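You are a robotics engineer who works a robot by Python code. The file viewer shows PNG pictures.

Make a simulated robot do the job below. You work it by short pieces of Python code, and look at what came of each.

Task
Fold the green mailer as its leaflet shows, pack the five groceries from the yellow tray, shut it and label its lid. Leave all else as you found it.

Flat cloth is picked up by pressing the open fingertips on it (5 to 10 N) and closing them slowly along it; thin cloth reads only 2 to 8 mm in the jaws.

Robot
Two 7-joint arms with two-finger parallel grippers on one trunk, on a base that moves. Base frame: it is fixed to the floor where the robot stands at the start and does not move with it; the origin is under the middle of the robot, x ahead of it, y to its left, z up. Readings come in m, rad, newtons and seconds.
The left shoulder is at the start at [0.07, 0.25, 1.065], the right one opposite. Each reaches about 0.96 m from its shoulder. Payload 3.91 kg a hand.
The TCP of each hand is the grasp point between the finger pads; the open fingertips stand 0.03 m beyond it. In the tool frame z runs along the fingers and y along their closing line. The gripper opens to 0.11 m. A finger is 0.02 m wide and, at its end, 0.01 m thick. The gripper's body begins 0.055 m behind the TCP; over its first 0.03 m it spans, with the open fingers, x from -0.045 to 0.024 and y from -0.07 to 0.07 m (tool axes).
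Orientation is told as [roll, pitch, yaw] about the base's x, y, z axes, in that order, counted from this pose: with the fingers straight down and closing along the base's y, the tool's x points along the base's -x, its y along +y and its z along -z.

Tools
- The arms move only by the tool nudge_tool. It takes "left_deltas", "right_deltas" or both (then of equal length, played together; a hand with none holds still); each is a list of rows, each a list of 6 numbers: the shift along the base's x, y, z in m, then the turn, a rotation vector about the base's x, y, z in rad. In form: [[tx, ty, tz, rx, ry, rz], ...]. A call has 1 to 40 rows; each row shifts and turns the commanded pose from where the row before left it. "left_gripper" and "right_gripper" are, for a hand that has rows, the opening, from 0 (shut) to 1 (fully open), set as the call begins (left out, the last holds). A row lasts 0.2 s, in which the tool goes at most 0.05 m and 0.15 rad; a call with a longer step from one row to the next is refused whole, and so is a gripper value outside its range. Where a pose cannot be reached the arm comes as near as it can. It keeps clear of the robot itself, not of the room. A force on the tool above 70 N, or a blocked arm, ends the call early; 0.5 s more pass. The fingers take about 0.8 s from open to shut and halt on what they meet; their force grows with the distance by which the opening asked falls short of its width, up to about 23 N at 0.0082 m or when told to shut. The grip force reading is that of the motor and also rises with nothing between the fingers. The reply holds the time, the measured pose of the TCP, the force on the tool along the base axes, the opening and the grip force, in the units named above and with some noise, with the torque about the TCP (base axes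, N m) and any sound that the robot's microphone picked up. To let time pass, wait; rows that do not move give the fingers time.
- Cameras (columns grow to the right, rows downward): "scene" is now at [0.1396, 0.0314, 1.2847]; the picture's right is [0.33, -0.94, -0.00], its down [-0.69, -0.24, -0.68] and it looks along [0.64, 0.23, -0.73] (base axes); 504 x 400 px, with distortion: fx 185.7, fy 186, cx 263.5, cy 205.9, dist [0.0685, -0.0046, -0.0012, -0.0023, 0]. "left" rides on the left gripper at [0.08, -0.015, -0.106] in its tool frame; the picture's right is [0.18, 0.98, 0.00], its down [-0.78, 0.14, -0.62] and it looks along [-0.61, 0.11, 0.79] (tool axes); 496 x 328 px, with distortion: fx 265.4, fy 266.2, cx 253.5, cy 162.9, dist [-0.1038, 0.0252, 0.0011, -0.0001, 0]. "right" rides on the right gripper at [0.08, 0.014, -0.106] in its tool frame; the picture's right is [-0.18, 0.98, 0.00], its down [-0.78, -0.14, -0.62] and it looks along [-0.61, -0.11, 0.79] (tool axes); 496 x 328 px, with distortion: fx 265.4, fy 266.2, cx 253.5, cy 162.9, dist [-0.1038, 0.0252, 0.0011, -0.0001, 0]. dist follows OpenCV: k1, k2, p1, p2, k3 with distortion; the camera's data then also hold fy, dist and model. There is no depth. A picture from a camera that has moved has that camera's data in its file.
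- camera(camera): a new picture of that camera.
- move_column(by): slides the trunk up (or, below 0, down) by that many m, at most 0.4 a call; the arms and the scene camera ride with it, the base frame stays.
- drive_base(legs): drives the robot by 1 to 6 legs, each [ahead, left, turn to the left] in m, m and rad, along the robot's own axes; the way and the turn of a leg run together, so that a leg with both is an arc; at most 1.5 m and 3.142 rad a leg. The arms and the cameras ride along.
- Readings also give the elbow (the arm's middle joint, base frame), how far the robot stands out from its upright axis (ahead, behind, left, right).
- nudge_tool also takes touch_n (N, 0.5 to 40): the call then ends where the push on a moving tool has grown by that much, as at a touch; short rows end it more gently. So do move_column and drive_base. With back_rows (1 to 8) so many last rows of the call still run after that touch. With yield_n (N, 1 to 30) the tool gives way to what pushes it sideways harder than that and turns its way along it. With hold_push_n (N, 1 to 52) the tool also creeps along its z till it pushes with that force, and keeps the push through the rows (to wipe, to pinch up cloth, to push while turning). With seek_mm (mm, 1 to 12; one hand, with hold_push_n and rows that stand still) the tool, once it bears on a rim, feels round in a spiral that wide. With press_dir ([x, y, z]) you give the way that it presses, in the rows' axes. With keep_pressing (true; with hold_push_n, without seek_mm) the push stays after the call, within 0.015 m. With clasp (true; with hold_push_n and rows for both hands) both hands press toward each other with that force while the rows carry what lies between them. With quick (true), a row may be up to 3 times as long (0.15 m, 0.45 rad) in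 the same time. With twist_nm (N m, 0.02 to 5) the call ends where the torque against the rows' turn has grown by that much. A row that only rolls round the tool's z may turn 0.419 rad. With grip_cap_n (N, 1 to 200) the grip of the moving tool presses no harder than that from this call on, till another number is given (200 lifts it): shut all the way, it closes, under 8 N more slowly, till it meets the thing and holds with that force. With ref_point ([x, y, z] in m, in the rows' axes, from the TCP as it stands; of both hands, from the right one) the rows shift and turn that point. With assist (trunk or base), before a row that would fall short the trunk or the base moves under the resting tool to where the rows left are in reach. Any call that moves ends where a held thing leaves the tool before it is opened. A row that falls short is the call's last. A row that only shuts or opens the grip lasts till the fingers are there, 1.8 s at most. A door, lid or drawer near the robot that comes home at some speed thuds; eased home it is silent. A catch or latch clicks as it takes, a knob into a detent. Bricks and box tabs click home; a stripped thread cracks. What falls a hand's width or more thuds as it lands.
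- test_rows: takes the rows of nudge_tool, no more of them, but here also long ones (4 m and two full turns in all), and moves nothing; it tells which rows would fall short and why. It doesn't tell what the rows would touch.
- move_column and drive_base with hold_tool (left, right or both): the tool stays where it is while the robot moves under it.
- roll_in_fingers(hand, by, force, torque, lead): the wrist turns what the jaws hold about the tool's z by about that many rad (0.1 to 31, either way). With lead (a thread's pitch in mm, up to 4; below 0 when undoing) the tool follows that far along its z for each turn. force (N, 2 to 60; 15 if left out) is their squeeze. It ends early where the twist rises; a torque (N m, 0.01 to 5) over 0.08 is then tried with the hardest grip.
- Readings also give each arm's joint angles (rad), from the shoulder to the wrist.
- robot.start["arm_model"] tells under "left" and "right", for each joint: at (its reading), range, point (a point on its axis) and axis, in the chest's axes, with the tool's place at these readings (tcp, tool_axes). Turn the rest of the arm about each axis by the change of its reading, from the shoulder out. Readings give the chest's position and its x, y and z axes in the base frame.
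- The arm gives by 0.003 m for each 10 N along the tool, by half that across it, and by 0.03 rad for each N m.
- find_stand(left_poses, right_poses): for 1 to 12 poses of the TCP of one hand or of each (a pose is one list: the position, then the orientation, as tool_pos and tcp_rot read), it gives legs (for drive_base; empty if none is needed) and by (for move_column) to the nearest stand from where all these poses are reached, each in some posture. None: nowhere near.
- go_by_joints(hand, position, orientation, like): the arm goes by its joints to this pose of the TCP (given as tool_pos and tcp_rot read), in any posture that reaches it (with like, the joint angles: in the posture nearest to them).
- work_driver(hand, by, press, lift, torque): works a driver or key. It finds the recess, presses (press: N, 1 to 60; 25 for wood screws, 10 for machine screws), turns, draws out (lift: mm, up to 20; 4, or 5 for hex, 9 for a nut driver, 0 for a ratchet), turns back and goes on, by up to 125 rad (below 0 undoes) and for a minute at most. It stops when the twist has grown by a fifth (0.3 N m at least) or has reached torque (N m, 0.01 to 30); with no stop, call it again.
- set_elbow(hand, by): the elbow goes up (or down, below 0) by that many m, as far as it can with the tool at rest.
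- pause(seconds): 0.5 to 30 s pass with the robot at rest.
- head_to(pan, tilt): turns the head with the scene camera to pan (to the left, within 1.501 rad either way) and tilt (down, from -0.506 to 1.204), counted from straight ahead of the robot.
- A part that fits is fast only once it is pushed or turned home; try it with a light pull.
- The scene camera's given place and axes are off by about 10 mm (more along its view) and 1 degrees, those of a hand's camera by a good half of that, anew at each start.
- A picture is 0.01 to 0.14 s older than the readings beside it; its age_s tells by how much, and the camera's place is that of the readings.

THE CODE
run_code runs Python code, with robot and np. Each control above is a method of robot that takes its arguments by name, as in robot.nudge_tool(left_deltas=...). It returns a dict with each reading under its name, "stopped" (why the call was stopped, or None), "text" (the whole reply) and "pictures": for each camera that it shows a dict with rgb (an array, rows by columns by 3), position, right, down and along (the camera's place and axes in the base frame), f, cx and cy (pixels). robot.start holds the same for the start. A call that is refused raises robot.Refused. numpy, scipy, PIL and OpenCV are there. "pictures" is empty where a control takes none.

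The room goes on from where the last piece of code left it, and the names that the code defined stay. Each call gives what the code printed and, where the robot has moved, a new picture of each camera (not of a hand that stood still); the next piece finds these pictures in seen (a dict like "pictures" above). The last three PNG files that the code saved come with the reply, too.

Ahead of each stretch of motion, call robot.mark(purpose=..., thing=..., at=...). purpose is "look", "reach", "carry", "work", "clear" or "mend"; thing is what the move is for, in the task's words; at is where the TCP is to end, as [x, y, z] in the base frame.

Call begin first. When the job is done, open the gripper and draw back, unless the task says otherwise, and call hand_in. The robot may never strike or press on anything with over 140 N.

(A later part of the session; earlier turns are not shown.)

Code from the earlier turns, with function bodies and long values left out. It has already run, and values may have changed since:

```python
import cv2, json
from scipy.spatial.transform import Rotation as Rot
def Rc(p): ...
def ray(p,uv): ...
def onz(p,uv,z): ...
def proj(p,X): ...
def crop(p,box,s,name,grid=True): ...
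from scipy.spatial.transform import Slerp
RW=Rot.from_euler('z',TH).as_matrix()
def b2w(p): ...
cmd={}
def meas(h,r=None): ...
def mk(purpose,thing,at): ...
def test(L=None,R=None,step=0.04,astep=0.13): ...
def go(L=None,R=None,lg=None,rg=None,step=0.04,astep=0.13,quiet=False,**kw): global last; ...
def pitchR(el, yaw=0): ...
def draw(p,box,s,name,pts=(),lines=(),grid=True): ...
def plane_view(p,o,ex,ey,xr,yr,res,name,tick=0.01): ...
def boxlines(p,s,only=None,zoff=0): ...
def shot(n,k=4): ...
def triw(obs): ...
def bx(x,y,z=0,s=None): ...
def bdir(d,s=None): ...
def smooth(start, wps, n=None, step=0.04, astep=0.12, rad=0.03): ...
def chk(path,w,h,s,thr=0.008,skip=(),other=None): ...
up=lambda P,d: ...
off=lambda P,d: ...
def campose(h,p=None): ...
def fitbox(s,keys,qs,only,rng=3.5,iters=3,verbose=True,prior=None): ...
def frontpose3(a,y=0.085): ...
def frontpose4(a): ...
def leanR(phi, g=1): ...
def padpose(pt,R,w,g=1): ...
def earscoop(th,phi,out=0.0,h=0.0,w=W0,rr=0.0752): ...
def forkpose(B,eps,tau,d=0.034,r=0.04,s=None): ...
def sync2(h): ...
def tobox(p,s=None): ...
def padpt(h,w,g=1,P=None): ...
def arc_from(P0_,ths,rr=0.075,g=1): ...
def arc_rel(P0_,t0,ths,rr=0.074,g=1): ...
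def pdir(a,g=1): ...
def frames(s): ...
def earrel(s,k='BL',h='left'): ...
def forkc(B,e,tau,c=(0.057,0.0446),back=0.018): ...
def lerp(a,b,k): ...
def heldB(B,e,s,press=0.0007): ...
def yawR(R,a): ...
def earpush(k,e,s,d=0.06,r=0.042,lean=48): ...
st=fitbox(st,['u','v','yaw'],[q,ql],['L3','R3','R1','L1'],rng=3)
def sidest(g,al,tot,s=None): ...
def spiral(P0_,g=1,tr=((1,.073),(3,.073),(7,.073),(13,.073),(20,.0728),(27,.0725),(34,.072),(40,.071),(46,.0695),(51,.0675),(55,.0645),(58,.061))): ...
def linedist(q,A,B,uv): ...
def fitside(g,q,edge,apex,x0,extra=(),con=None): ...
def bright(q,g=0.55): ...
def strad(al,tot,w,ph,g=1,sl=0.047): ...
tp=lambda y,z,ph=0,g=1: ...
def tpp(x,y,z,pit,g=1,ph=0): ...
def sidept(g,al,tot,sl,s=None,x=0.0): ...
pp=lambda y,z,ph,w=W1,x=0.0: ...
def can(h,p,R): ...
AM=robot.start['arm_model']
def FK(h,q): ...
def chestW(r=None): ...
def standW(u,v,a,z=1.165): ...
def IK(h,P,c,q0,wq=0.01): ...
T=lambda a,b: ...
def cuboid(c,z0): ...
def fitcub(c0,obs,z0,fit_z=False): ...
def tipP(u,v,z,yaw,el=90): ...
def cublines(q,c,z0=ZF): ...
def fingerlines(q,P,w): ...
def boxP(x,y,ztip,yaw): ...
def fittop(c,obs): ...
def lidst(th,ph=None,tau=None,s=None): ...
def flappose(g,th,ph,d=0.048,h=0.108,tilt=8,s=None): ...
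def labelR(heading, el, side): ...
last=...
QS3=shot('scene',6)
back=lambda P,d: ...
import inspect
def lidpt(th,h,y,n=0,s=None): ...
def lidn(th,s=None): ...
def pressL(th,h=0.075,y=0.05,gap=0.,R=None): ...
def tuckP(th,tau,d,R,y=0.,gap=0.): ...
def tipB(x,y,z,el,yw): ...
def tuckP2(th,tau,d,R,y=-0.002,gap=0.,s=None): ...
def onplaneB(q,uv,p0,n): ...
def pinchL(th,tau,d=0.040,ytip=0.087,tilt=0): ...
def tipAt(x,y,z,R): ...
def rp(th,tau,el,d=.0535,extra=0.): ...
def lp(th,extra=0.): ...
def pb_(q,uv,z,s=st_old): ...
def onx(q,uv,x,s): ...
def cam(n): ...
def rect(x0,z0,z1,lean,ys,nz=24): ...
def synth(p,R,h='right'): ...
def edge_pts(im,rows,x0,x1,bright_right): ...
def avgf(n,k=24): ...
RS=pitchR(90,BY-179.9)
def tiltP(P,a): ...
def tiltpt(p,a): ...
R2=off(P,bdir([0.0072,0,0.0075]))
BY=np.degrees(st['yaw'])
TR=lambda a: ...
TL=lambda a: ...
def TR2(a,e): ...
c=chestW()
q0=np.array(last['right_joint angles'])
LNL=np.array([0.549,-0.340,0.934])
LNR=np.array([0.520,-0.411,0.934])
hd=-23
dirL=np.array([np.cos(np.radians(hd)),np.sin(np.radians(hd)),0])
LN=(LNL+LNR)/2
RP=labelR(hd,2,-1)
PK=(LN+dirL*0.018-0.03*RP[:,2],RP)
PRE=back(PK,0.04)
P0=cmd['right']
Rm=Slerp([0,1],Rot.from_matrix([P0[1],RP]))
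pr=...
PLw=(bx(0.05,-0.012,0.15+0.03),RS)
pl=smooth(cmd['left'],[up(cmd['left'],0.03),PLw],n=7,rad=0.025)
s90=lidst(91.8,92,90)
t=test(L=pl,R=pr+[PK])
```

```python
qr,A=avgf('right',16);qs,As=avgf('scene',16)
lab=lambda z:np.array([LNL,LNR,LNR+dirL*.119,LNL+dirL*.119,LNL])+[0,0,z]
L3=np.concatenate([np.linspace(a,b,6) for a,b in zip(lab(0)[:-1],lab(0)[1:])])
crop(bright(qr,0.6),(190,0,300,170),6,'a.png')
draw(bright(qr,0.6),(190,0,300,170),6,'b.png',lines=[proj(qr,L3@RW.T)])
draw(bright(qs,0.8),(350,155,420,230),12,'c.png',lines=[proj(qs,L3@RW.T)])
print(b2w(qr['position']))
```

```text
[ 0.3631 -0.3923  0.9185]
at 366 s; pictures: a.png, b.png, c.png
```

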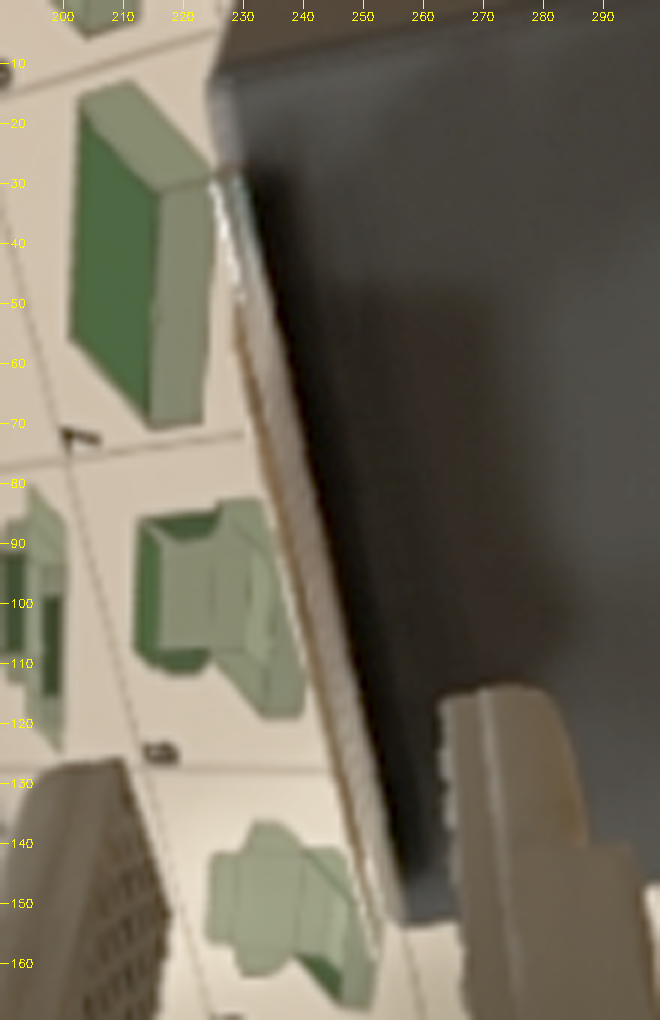

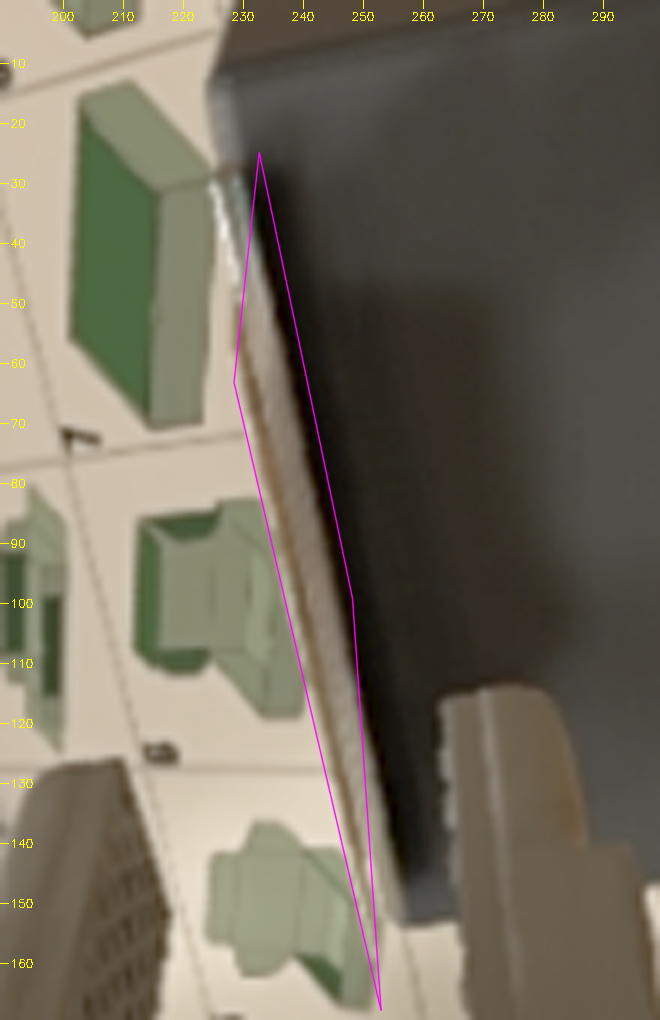

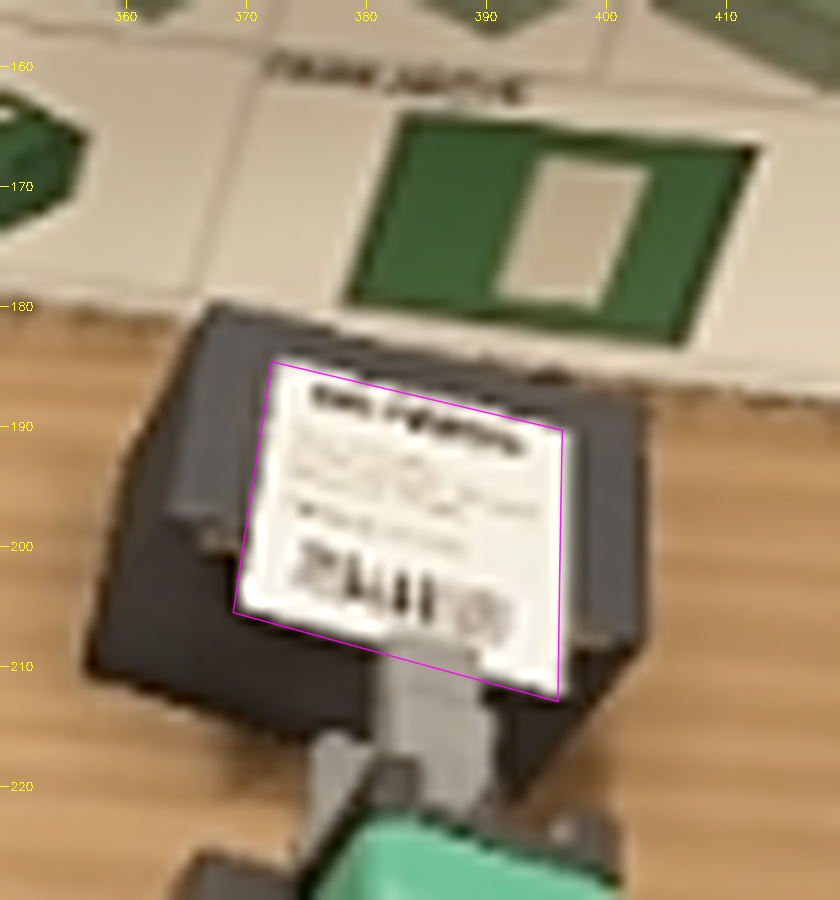

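```python
NL,e1=triw([(qr,(252.3,158.5)),(qs,(369.3,205.2))]);NR,e2=triw([(qr,(228.5,53.5)),(qs,(396.6,212.4))]);print(NL,e1,NR,e2,np.linalg.norm(NL-NR))
PRr,e3=triw([(qr,(226,29)),(qs,(399.3,208.7))]);print('plate right',PRr,e3)
z=(NL[2]+NR[2])/2
FL_=b2w(onz(qs,[(372.3,184.6)],z)[0]);FR_=b2w(onz(qs,[(397.0,190.2)],z)[0]);nl=b2w(onz(qs,[(369.3,205.2)],z)[0]);nr=b2w(onz(qs,[(396.6,212.4)],z)[0])
print(nl,nr,FL_,FR_)
for a,b in((nl,FL_),(nr,FR_)): d=b-a;print('len',np.linalg.norm(d),'heading',np.degrees(np.arctan2(d[1],d[0])))
for a,b in((nl,nr),(FL_,FR_),(NL,NR)): d=a-b;print('w',np.linalg.norm(d),'heading',np.degrees(np.arctan2(d[1],d[0]))-90)
P=meas('right');print('tip',P[0]+P[1]@[0,0,.03],'rel',((NL+NR)/2-P[0])@P[1],(PRr-P[0])@P[1])
# leaflet
und=lambda uv:(lambda d:(d@Rc(qs))[:,:2]/(d@Rc(qs))[:,2:])(ray(qs,uv))
src=und([(383,163.7),(413.2,166.5),(406.5,183.6),(377.7,180)]);Hh=cv2.getPerspectiveTransform(np.float32(src),np.float32([[.125,.082],[-.125,.082],[-.125,-.082],[.125,-.082]]))
print(cv2.perspectiveTransform(np.float32(und([(394.6,167.6),(403.7,168.5),(399.4,180.2),(390.6,179.2)]))[None],Hh)[0])
```

```text
[ 0.5533 -0.3447  0.9325] [array([1.7, 1.3]), array([ 0.5, -0.3])] [ 0.5239 -0.416   0.9328] [array([1.1, 1.1]), array([ 0.3, -0.1])] 0.07712418557106451
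plate right [ 0.5412 -0.4326  0.9325] [array([2.1, 2.3]), array([ 0.7, -0.1])]
[ 0.5519 -0.3427  0.9326] [ 0.5237 -0.415   0.9326] [ 0.6603 -0.3882  0.9326] [ 0.6319 -0.4613  0.9326]
len 0.11758267962481536 heading -22.786622884206384
len 0.11768167587726688 heading -23.146514237458838
w 0.07763332580647168 heading -21.309421584902964
w 0.07837479850674865 heading -21.25270175674011
w 0.07712418557106451 heading -22.408421279761782
tip [ 0.5159 -0.3703  0.9363] rel [0.0005 0.0027 0.055 ] [0.0477 0.0021 0.0776]
[[ 0.0173  0.056 ]
 [-0.058   0.0559]
 [-0.0585 -0.0578]
 [ 0.0165 -0.0584]]
at 366 s; pictures: none, as the robot has not moved
```

```python
sync2('right');LN=(NL+NR)/2;hd=-22.4;dirL=np.array([np.cos(np.radians(hd)),np.sin(np.radians(hd)),0])
RP=labelR(hd,1,-1);PK=(LN+dirL*0.0165-0.03*RP[:,2],RP)
mk('reach','label',PK[0])
go(R=[PK+(3,)],rg=0.022)
qr,A=avgf('right',8);qs=shot('scene')
crop(bright(qr,0.6),(170,0,320,220),5,'a.png');crop(bright(qs,0.8),(350,165,420,230),12,'c.png')
print(PK[0],meas('right')[0],campose('right')[0])
```

```text
t=367.3 stopped=None
 L p=[0.5993 0.0477 1.0413] z=[-0.  0. -1.] y=[-0.01 -1.   -0.  ] F=[-0.2  0.2 -0.1] T=[-0.05 -0.04  0.  ] w=0.0002 gf=17.5 q=[ 1.57  0.35 -1.4   1.39  1.54 -1.74 -2.13]
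 R p=[ 0.5265 -0.3742  0.9319] z=[ 0.92 -0.38 -0.01] y=[-0.01  0.01 -1.  ] F=[-0.4  0.4 -0.5] T=[ 0.02  0.03 -0.04] w=0.0221 gf=0.1 q=[ 0.17  0.81 -0.56  2.14 -0.72 -1.2  -0.18]
  right joints allow a turn about the tool's z of: [3.316, -3.316]
[ 0.5261 -0.3752  0.9332] [ 0.5265 -0.3742  0.9319] [ 0.5245 -0.3742  0.9326]
at 367 s; pictures: scene, right, a.png, c.png
```

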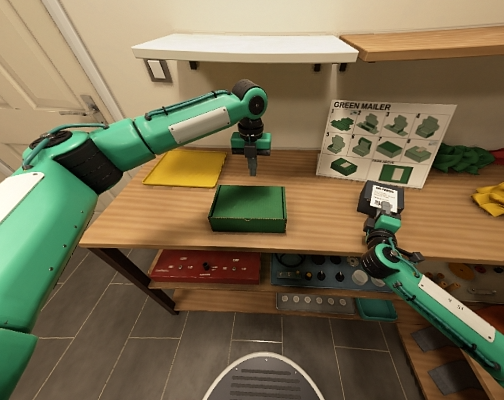

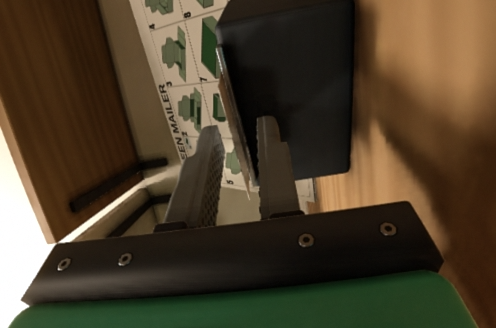

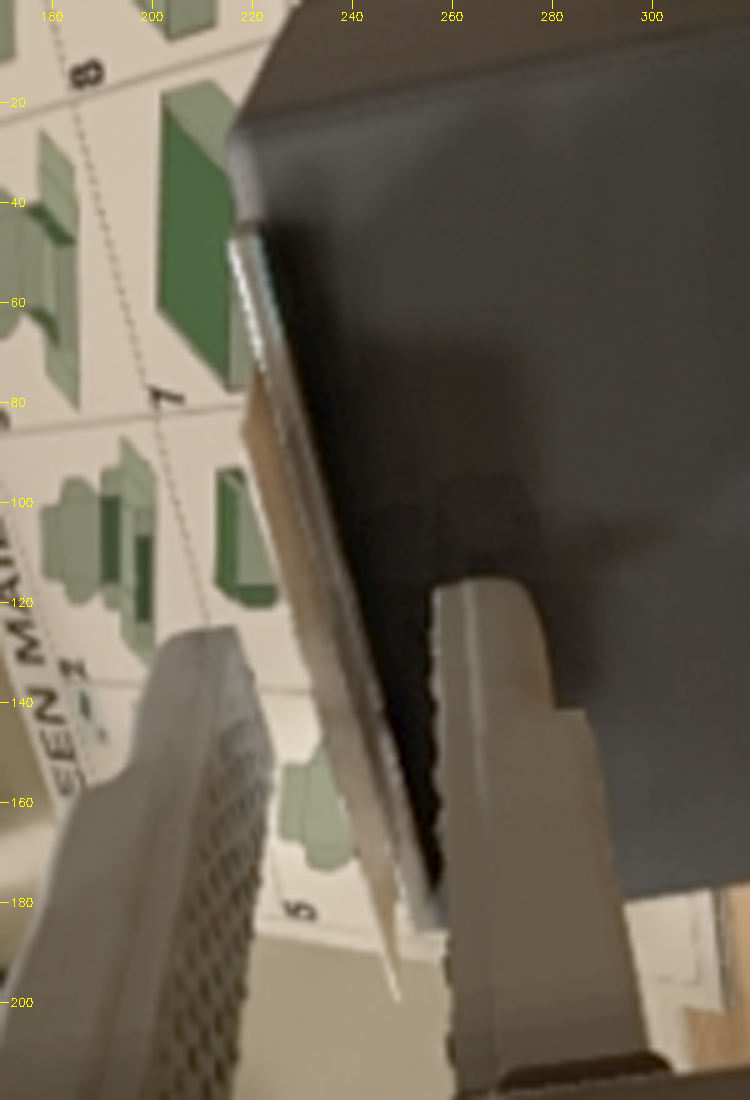

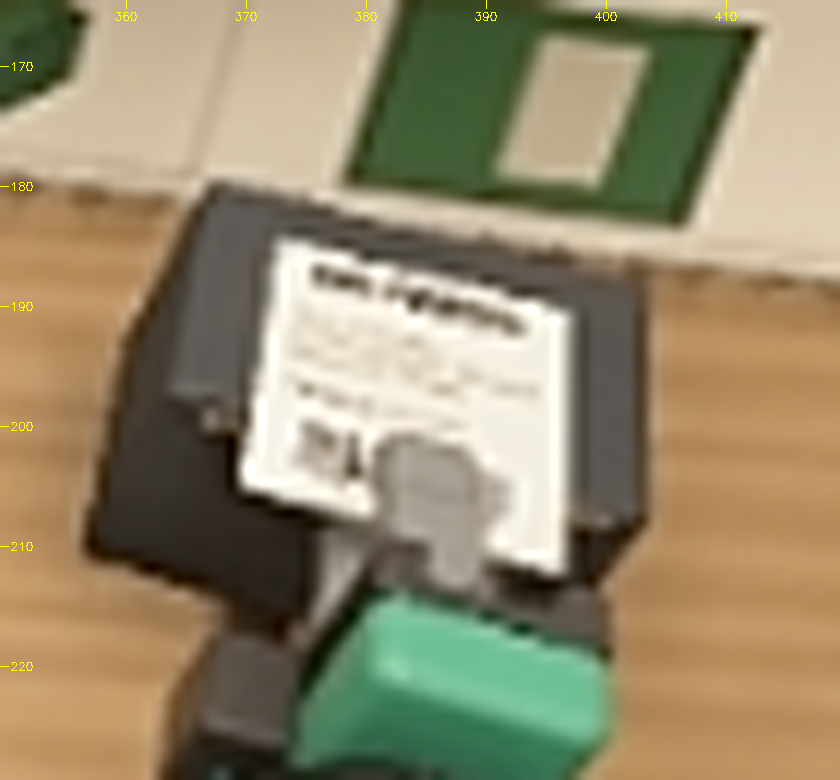

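```python
P=cmd['right']
mk('work','label',P[0]+[0,0,0.02]-dirL*0.012)
go(R=[P+(3,)],rg=0.0)
go(R=[(P[0]+[0,0,0.018]-dirL*0.010,P[1],4)],touch_n=7)
qr,A=avgf('right',8);qs=shot('scene')
crop(bright(qr,0.6),(150,0,350,220),4,'a.png');crop(bright(qs,0.8),(350,165,420,230),12,'c.png')
```

```text
t=368.3 stopped=None
 L p=[0.5988 0.0482 1.0414] z=[-0.  0. -1.] y=[-0.01 -1.   -0.  ] F=[1.  0.3 0. ] T=[-0.03 -0.02 -0.04] w=0.0002 gf=17.9 q=[ 1.57  0.35 -1.4   1.38  1.54 -1.74 -2.13]
 R p=[ 0.525  -0.3744  0.9356] z=[ 0.92 -0.38 -0.  ] y=[-0.  0. -1.] F=[-0.3  0.1  5. ] T=[-0.15 -0.22  0.06] w=0.0001 gf=22.9 q=[ 0.17  0.81 -0.56  2.14 -0.73 -1.2  -0.17]
  left_mean force: [0.28, 0.25, 0.51]
  right_mean force: [0.3, -0.16, 3.48]
  right joints allow a turn about the tool's z of: [3.316, -3.316]
t=369.6 stopped=None
 L p=[0.5989 0.0479 1.0415] z=[-0.  0. -1.] y=[-0.01 -1.   -0.  ] F=[-0.6  0.7 -0.4] T=[0.03 0.02 0.01] w=0.0002 gf=17.7 q=[ 1.57  0.35 -1.4   1.39  1.54 -1.74 -2.13]
 R p=[ 0.5147 -0.3697  0.9506] z=[ 0.92 -0.38 -0.01] y=[-0.01  0.01 -1.  ] F=[-0.8 -0.9  0.1] T=[ 0.    0.01 -0.04] w=0.0000 gf=22.8 q=[ 0.17  0.82 -0.56  2.2  -0.69 -1.24 -0.22]
  right joints allow a turn about the tool's z of: [3.316, -3.142]
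at 370 s; pictures: scene, right, a.png, c.png
```

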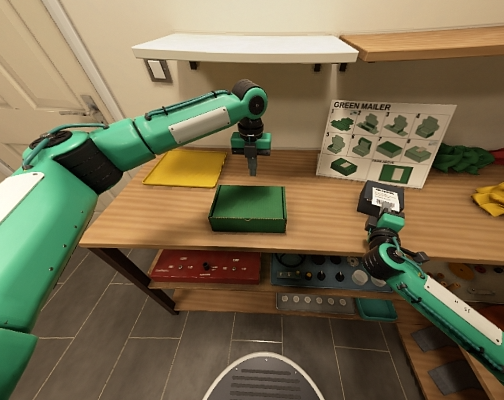

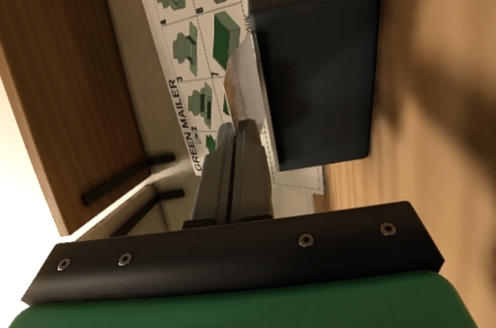

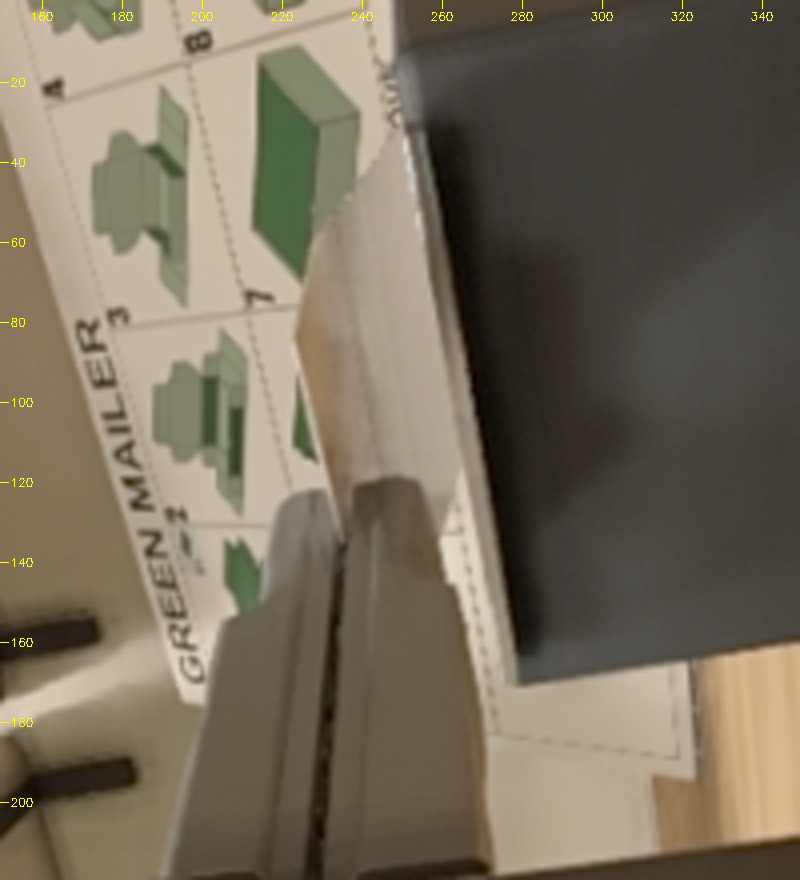

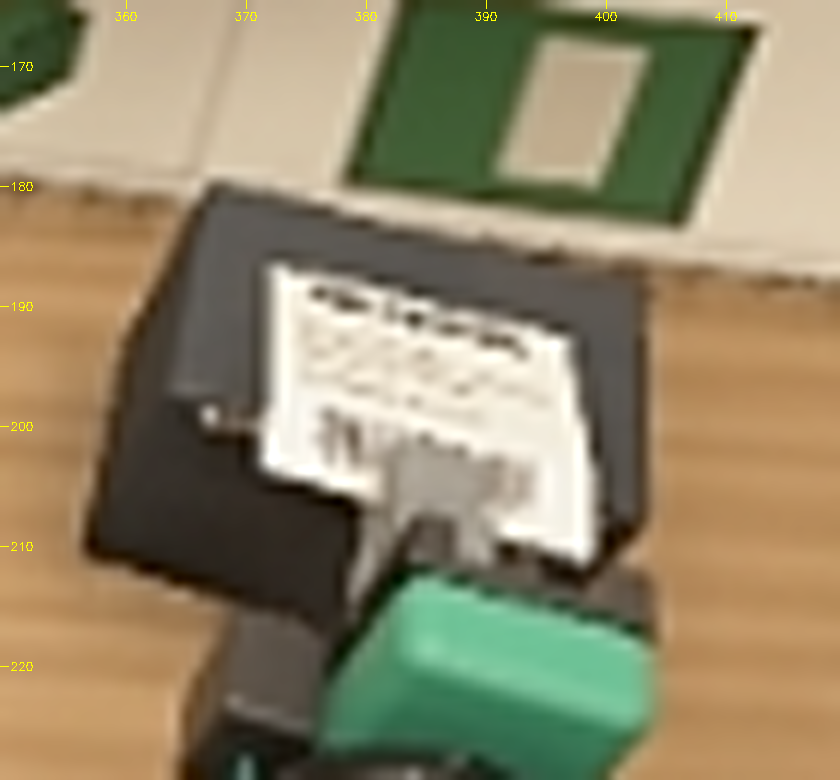

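```python
P0=cmd['right'];RH=labelR(BY,0,-1);Rm=Slerp([0,1],Rot.from_matrix([P0[1],RH]))
PH=(np.array([0.485,-0.17,1.025]),Rm(0.75).as_matrix())
pr=smooth(P0,[(P0[0]+[0,0,0.06]-dirL*0.012,P0[1]),PH],step=0.028,rad=0.03)
Rb=labelR(BY,10,-1);Pb=(bx(-0.04,-0.02,0.088)-0.03*Rb[:,2],Rb)
t=test(R=pr+[up(Pb,0.07),Pb,back(Pb,0.035)])
if 'every row' in t['text']:
    mk('carry','label',Pb[0])
    go(R=pr)
    qr,A=avgf('right',8);qs=shot('scene');ql=shot('left')
    crop(bright(qr,0.6),(0,0,496,328),2,'a.png');crop(bright(qs,0.8),(260,140,400,240),7,'c.png')
```

```text
19 rows: every row is in reach
t=372.7 stopped=None
 L p=[0.6004 0.0499 1.0405] z=[-0.  0. -1.] y=[-0.01 -1.   -0.  ] F=[-0.2 -0.6 -0.1] T=[ 0.01 -0.   -0.01] w=0.0002 gf=18.0 q=[ 1.58  0.35 -1.4   1.39  1.54 -1.74 -2.13]
 R p=[ 0.4826 -0.168   1.027 ] z=[ 1.   -0.09 -0.  ] y=[-0.  0. -1.] F=[0.4 0.2 0.6] T=[0.03 0.02 0.  ] w=0.0000 gf=23.1 q=[ 0.42  0.5  -0.84  2.36 -0.67 -1.37 -0.57]
  right joints allow a turn about the tool's z of: [2.269, -3.84]
at 373 s; pictures: scene, right, a.png, c.png
```

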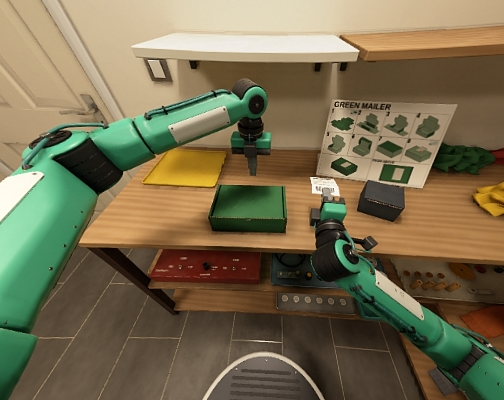

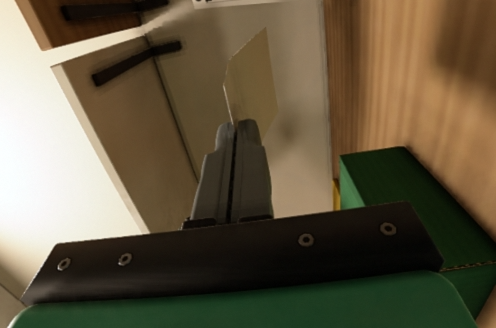

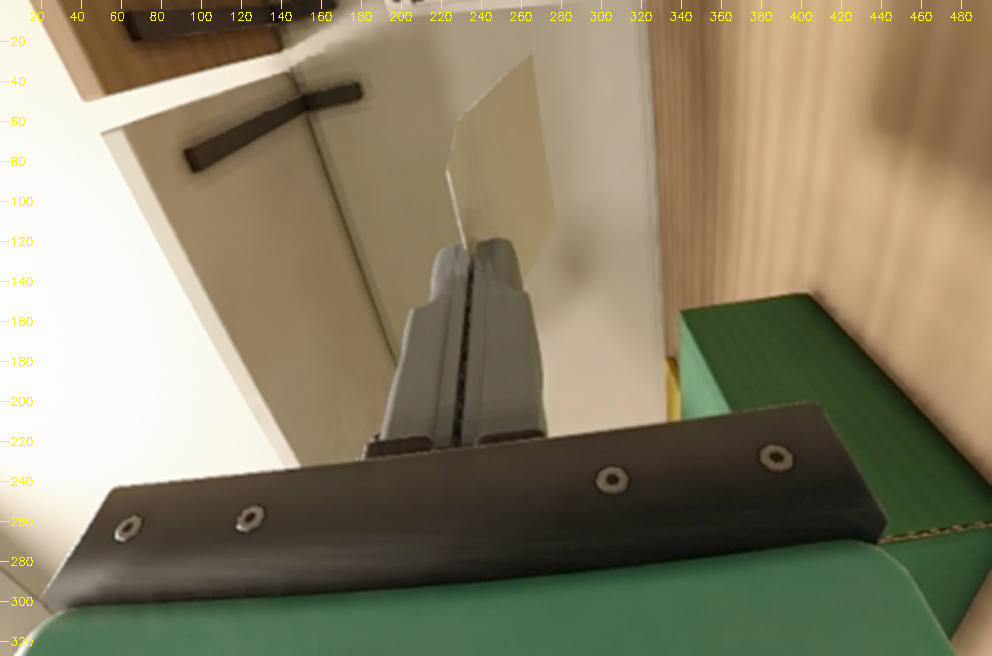

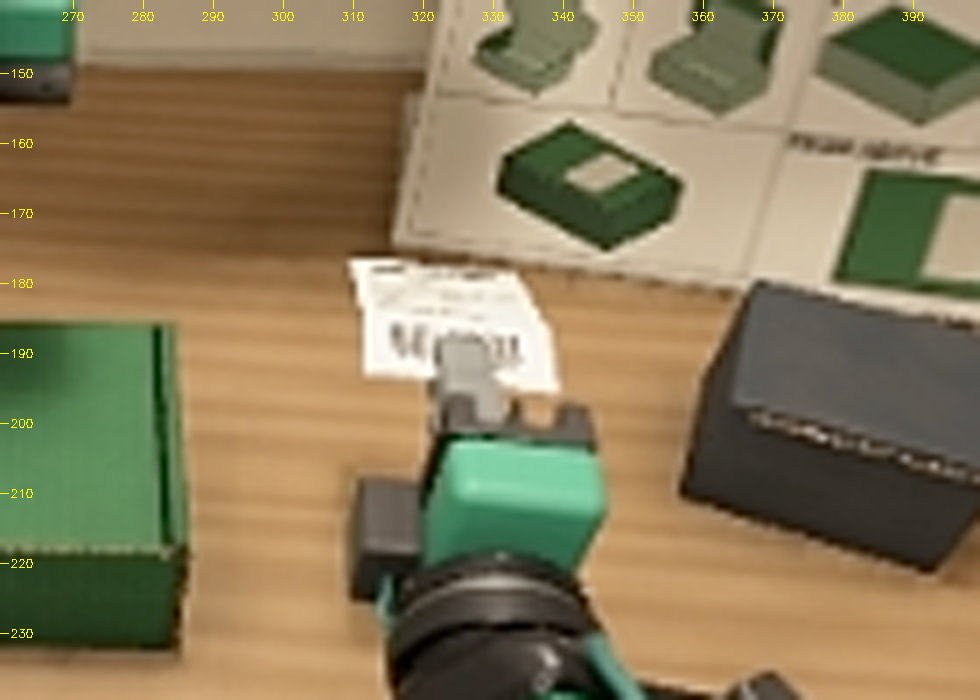

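```python
P=campose('right',robot.camera(camera='right')['pictures']['right']);sync2('right');P=cmd['right']
for nm,a,b in(('near R',(222.7,84),(339.2,195.6)),('kink R',(228.7,59.5),(338,186)),('far R',(265.5,27),(333,178.3)),('far L',(278,110.5),(309.3,176.5))):
    X,e=triw([(qr,a),(qs,b)]);print(nm,((X-P[0])@P[1]).round(4),[x.round(1) for x in e])
def ontool(q,uv,x):
    d=b2w(ray(q,[uv])[0])@P[1];o=(b2w(q['position'])-P[0])@P[1];return (o+d*(x-o[0])/d[0]).round(4)
print([ontool(qr,uv,.0385) for uv in[(222.7,84),(228.7,59.5),(245,43),(265.5,27)]],ontool(qr,(278,110.5),-.0385))
crop(bright(qr,0.5),(200,10,300,150),7,'a.png')
qs=shot('scene',8);ql=shot('left',8)
sB=dict(lidst(91.8,92,90),F=90,B=90,lid=91.8)
sf=fitbox(sB,['u','v','yaw'],[qs,ql],['base','F','B','L1','R1','L2','R2'])
sf1=fitbox(sB,['u','v','yaw'],[qs],['base','F','B','L1','R1','L2','R2']);sf2=fitbox(sB,['u','v','yaw'],[ql],['base','F','B','L1','R1','L2','R2'])
draw(bright(ql),(0,0,496,328),2,'b.png',lines=boxlines(ql,sf,only=['lid','L2','R2']))
draw(bright(qs),(190,170,310,250),8,'c.png',lines=boxlines(qs,sf,only=['lid','F','L2','R2']))
```

```text
near R [0.0374 0.0014 0.0135] [array([1., 1.]), array([ 0.2, -0.1])]
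kink R [0.0377 0.0005 0.0534] [array([-0.8, -0.8]), array([-0.2,  0.1])]
far R [0.0376 0.0255 0.1235] [array([-0.3, -0.3]), array([-0.1,  0. ])]
far L [-0.038   0.0261  0.124 ] [array([0.3, 0.3]), array([ 0.1, -0.1])]
[array([0.0385, 0.0013, 0.0118]), array([0.0385, 0.0015, 0.0484]), array([0.0385, 0.0102, 0.079 ]), array([0.0385, 0.0256, 0.1175])] [-0.0385  0.0258  0.1257]
{'u': 0.5512, 'v': 0.0583, 'yaw': 0.0136} n [305, 183] mad 0.47 bias -0.34
{'u': 0.5554, 'v': 0.0579, 'yaw': 0.0111} n [307] mad 0.23 bias -0.54
{'u': 0.5505, 'v': 0.0584, 'yaw': 0.0161} n [181] mad 0.17 bias 0.12
at 373 s; pictures: a.png, b.png, c.png
```

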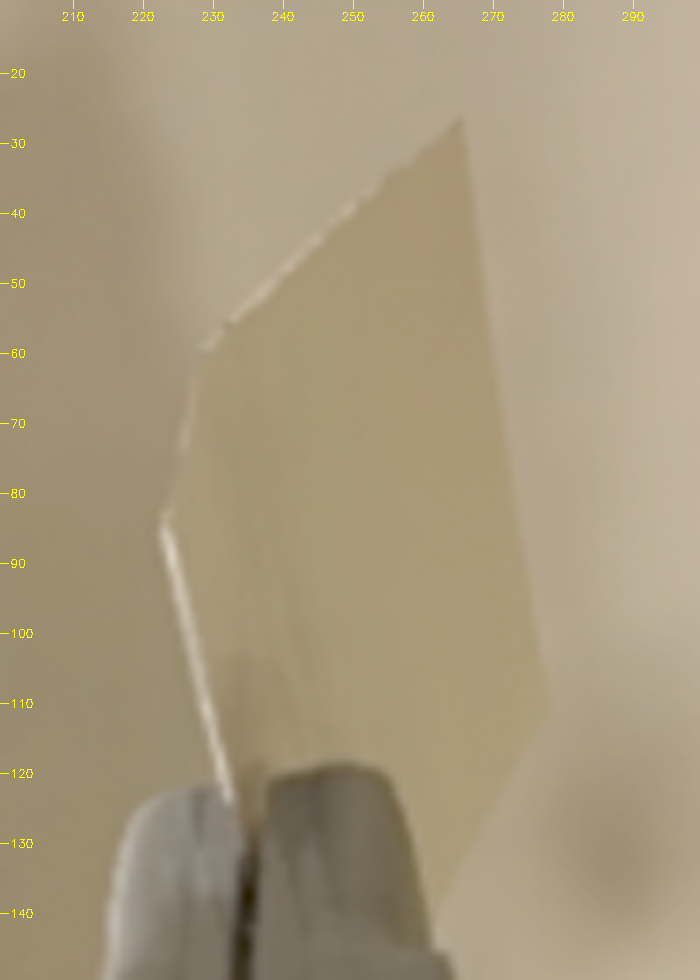

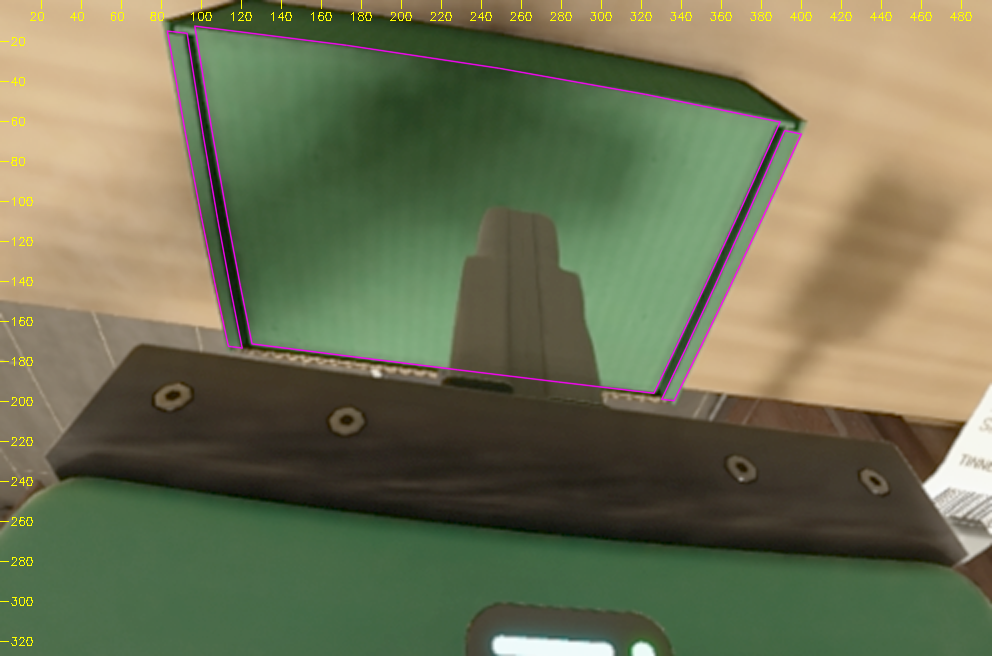

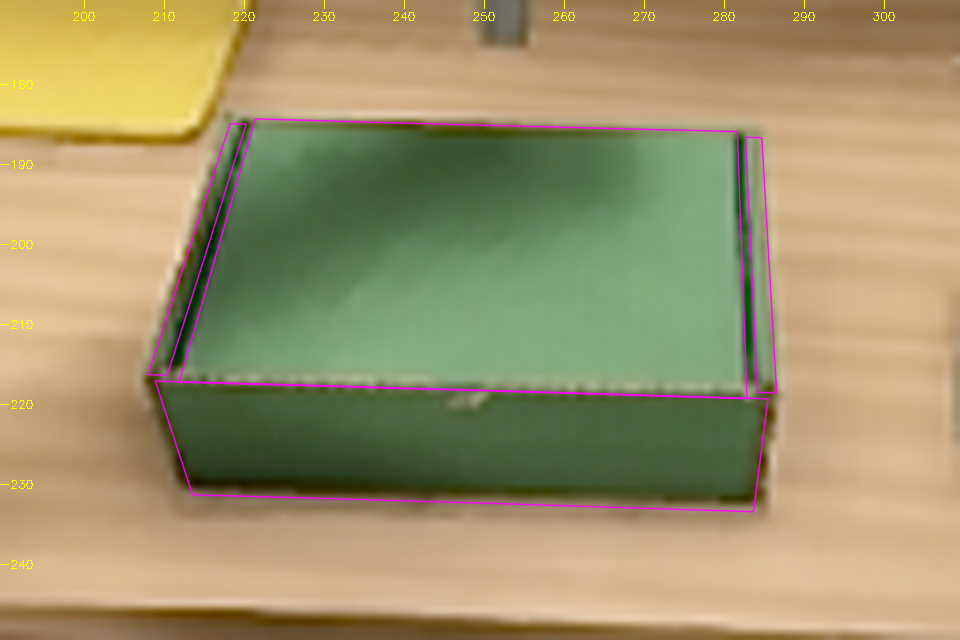

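```python
st.update(u=0.551,v=0.0583,yaw=0.015,F=90,B=90);BY=np.degrees(st['yaw']);sB=lidst(91.8,92,90)
YL=-0.0205;XF=0.0595;EL=6
Rb=labelR(BY,EL,-1);FAR=np.array([0,0.0257,0.1237])
PTD=(bx(XF,YL,0.0770)-Rb@FAR,Rb);PHV=up(PTD,0.010);print(tobox(PTD[0]))
pr=smooth(cmd['right'],[(PHV[0]+bdir([0,-0.03,0.02]),Rb),PHV],step=0.028,rad=0.025)
RS=pitchR(90,BY-179.9);PLw=(bx(0.045,YL,0.135+0.03),RS)
pl=smooth(cmd['left'],[PLw],n=len(pr))
t=test(L=pl,R=pr+[PTD,off(PTD,bdir([-0.008,0,-0.023])),off(PTD,bdir([-0.04,0,-0.02])),off(PTD,bdir([-0.05,0,-0.05]))])
if 'every row' in t['text']:
    mk('carry','label',PTD[0]+bdir([-0.008,0,-0.023]))
    go(L=pl,R=pr,lg=0.036)
    qr,A=avgf('right',8);qs=shot('scene',8);ql=shot('left',8)
    tg=np.array([bx(x,YL+y,0.0755+x*0.031) for x,y in[(.059,.0385),(.059,-.0385),(-.059,-.0385),(-.059,.0385),(.059,.0385)]])
    tg=np.concatenate([np.linspace(a,b,5) for a,b in zip(tg[:-1],tg[1:])])
    draw(bright(ql,0.7),(0,0,496,328),2,'a.png',lines=boxlines(ql,sB,only=['lid'])+[(proj(ql,tg@RW.T),(255,0,0))])
    draw(bright(qs,0.7),(190,165,310,250),8,'b.png',lines=boxlines(qs,sB,only=['lid'])+[(proj(qs,tg@RW.T),(255,0,0))])
    draw(bright(qr,0.6),(0,0,496,328),2,'c.png',lines=boxlines(qr,sB,only=['lid','F'])+[(proj(qr,tg@RW.T),(255,0,0))])
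```

```text
[-0.0608 -0.0205  0.1155]
12 rows: every row is in reach
t=375.3 stopped=None
 L p=[0.5954 0.0404 1.0256] z=[-0.  0. -1.] y=[ 0.02 -1.   -0.  ] F=[-0.3  0.4  0.5] T=[-0.02  0.01 -0.02] w=0.0360 gf=0.0 q=[ 1.57  0.34 -1.43  1.4   1.54 -1.71 -2.08]
 R p=[0.4891 0.0377 0.9855] z=[ 0.99  0.02 -0.1 ] y=[-0.1  -0.01 -0.99] F=[ 0.1 -0.7  0.5] T=[-0.    0.03  0.01] w=0.0001 gf=23.1 q=[ 0.5   0.06 -1.08  2.   -0.8  -1.42 -0.59]
  left joints allow a turn about the tool's z of: [0.873, -5.061]
  right joints allow a turn about the tool's z of: [1.396, -4.014]
at 375 s; pictures: scene, right, left, a.png, b.png, c.png
```

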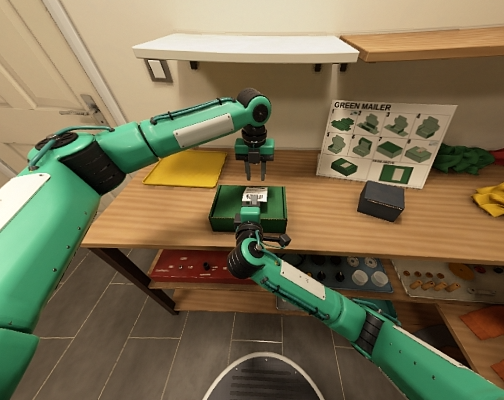

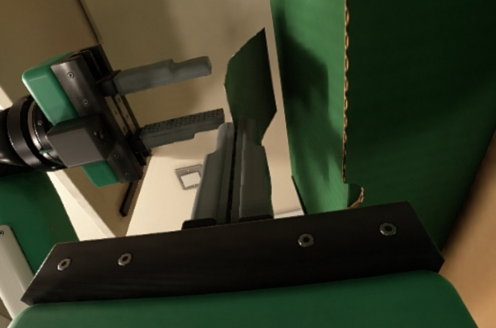

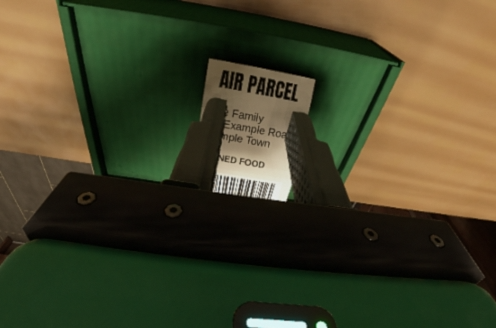

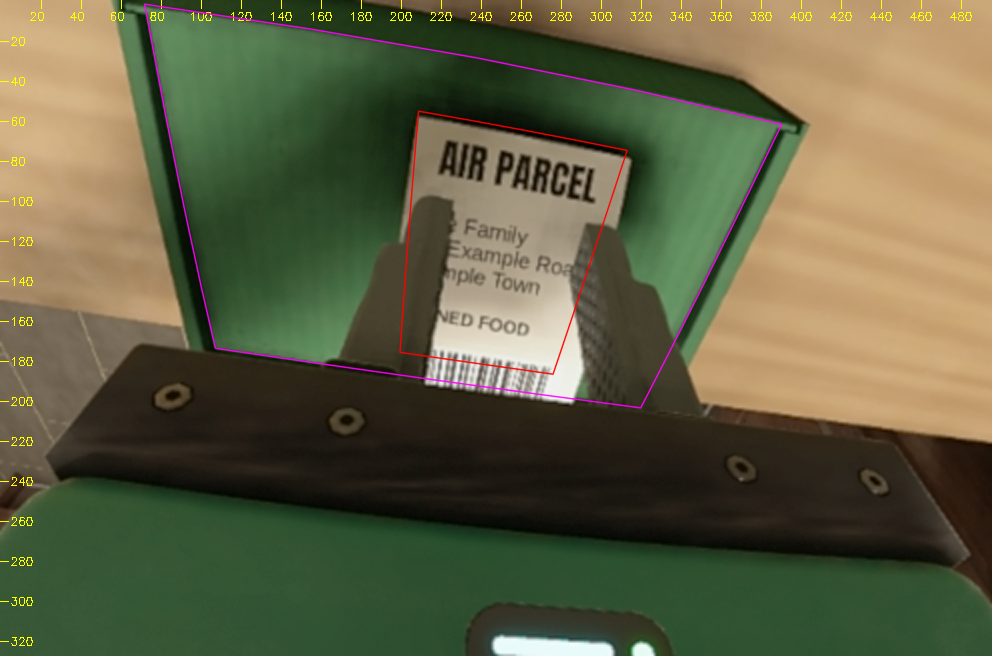

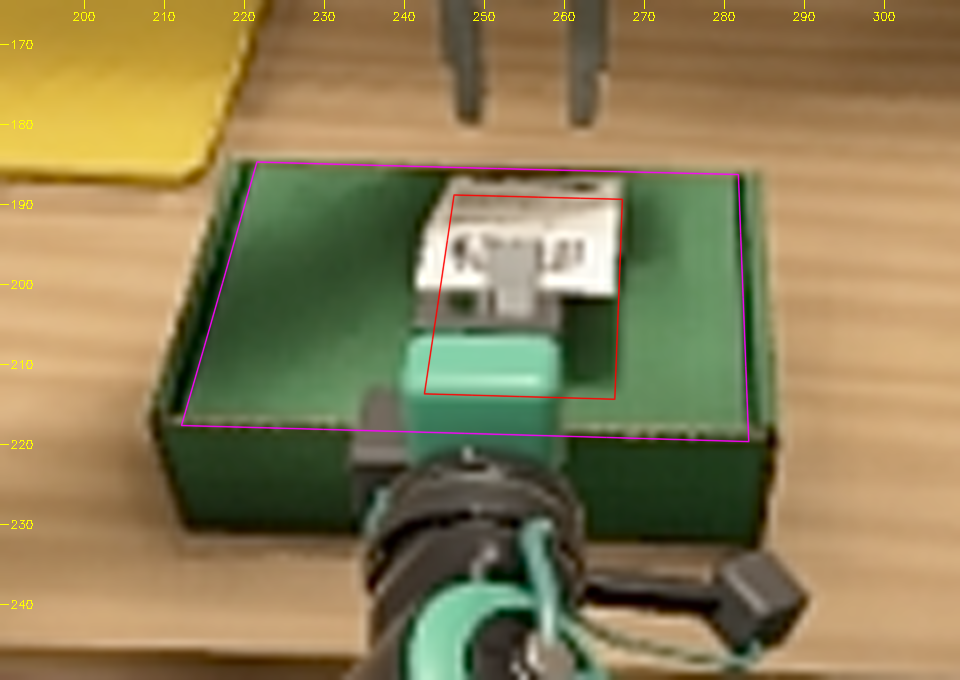

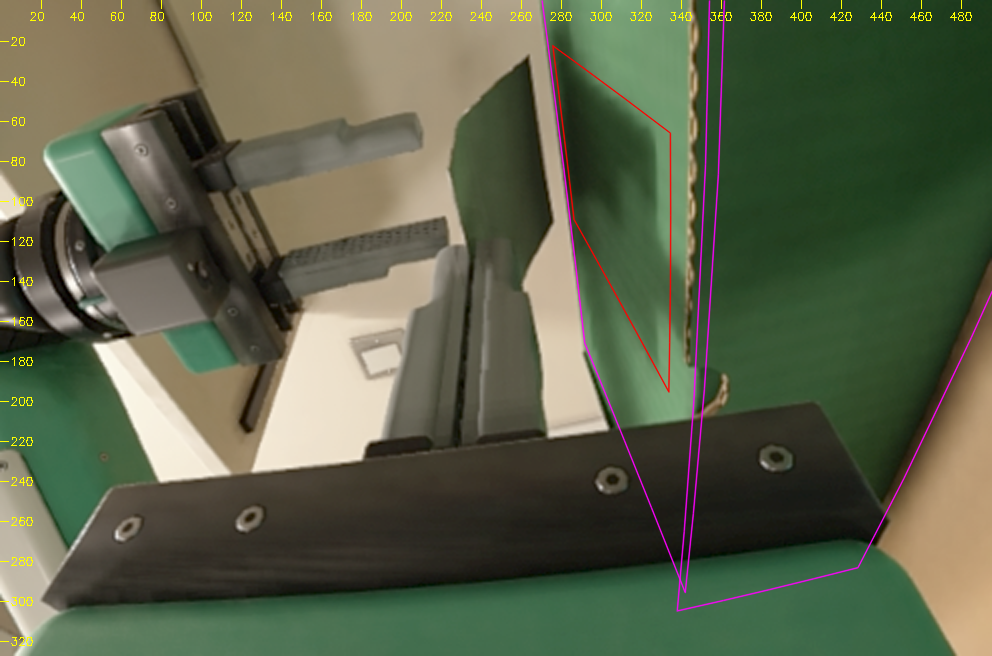

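```python
for a,b in(((208,57.3),(276.2,110)),((315.3,79),(264,27))):
    X,e=triw([(ql,a),(qr,b)]);print(tobox(X).round(4),[x.round(1) for x in e],tobox(b2w(onz(ql,[a],st['z']+0.087)[0])).round(4))
for nm,uv,z in(('lid BL',(71.5,3),.0775),('lid BR',(391.5,62),.0775),('lid FL',(105.5,173.5),.0727)):
    print(nm,tobox(b2w(onz(ql,[uv],st['z']+z)[0])).round(4))
crop(bright(ql,0.5),(50,0,130,60),10,'a.png');crop(bright(ql,0.5),(350,35,430,95),10,'b.png')
sync2('right');print(tobox(cmd['right'][0]),tobox(PHV[0]),tobox(cmd['right'][0]+cmd['right'][1]@FAR))
```

```text
[0.0601 0.0172 0.0867] [array([-0.3,  0.1]), array([ 0. , -0.2])] [0.0603 0.017  0.087 ]
[ 0.0591 -0.058   0.0872] [array([-1.3, -0.1]), array([-0.4, -1.1])] [ 0.0592 -0.059   0.087 ]
lid BL [0.0793 0.1118 0.0775]
lid BR [ 0.0802 -0.1129  0.0775]
lid FL [-0.0757  0.1131  0.0727]
[-0.062  -0.0194  0.1244] [-0.0608 -0.0205  0.1255] [ 0.0584 -0.0196  0.0863]
at 375 s; pictures: a.png, b.png
```

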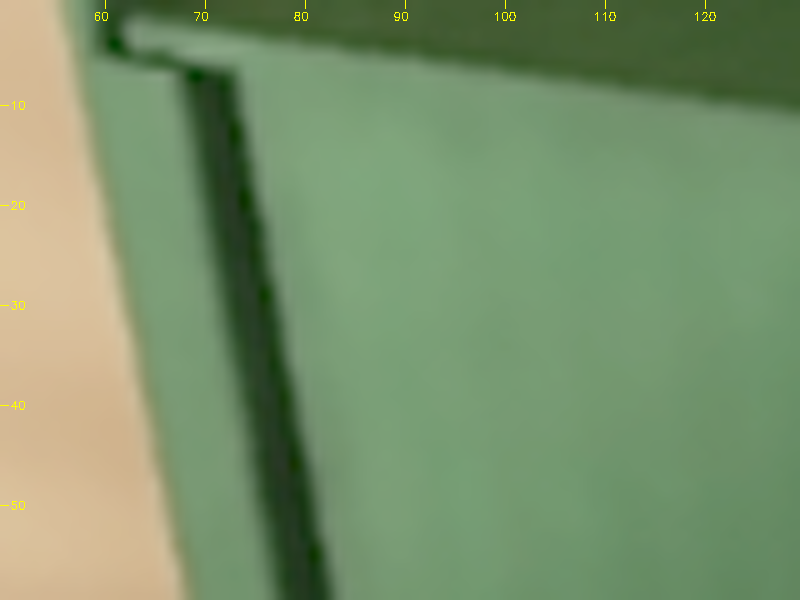

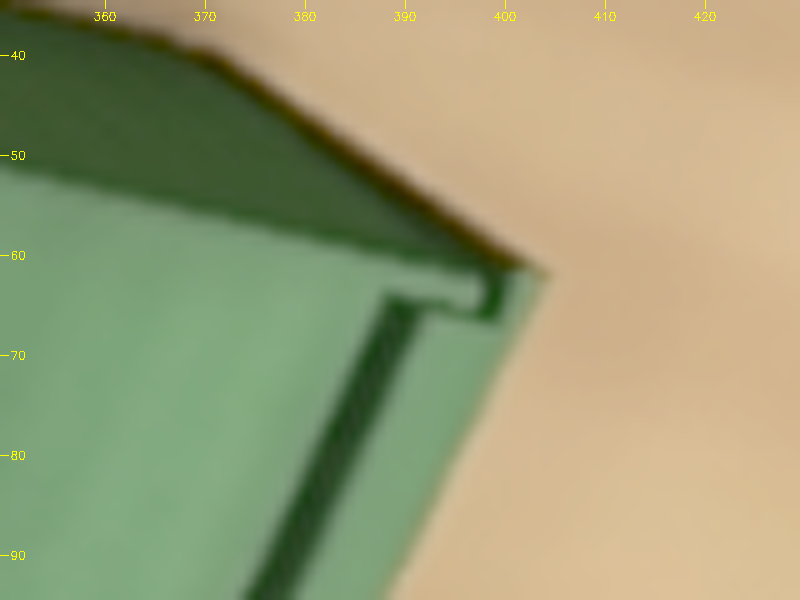

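```python
P=cmd['right'];d=lambda x,z:(P[0]+bdir([x,0,z]),P[1],1)
pr=[d(0.0002,-0.005),d(0.0002,-0.0095),d(-0.0025,-0.016),d(-0.0052,-0.023),d(-0.007,-0.029),d(-0.0077,-0.0318)]
sync2('left');PL1=(bx(0.041,YL,0.0765+0.006+0.03),RS)
mk('carry','label',pr[-1][0])
go(L=[cmd['left']+(2,),PL1+(5,)],R=pr)
qr,A=avgf('right',8);qs=shot('scene',8);ql=shot('left',8)
draw(bright(ql,0.7),(0,0,496,328),2,'a.png',lines=boxlines(ql,sB,only=['lid'])+[(proj(ql,tg@RW.T),(255,0,0))])
draw(bright(qs,0.7),(190,165,310,250),8,'b.png',lines=boxlines(qs,sB,only=['lid'])+[(proj(qs,tg@RW.T),(255,0,0))])
crop(bright(qr,0.5),(150,0,350,220),4,'c.png')
print(tobox(meas('left')[0]),tobox(meas('right')[0]))
```

```text
t=377.2 stopped=None
 L p=[0.5908 0.0369 0.9718] z=[ 0.  0. -1.] y=[ 0.02 -1.   -0.  ] F=[ 0.1 -0.3  0. ] T=[ 0.01 -0.01 -0.04] w=0.0360 gf=0.1 q=[ 1.5   0.35 -1.46  1.42  1.48 -1.64 -2.07]
 R p=[0.4833 0.0374 0.9526] z=[ 0.99  0.02 -0.1 ] y=[-0.1  -0.01 -0.99] F=[ 0.1  0.9 -0.6] T=[ 0.02  0.04 -0.02] w=0.0001 gf=22.8 q=[ 0.47  0.09 -1.11  1.98 -0.84 -1.4  -0.52]
  left joints allow a turn about the tool's z of: [0.873, -5.061]
  right joints allow a turn about the tool's z of: [1.745, -4.189]
[ 0.0395 -0.022   0.1116] [-0.068  -0.0199  0.0924]
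at 377 s; pictures: scene, right, left, a.png, b.png, c.png
```

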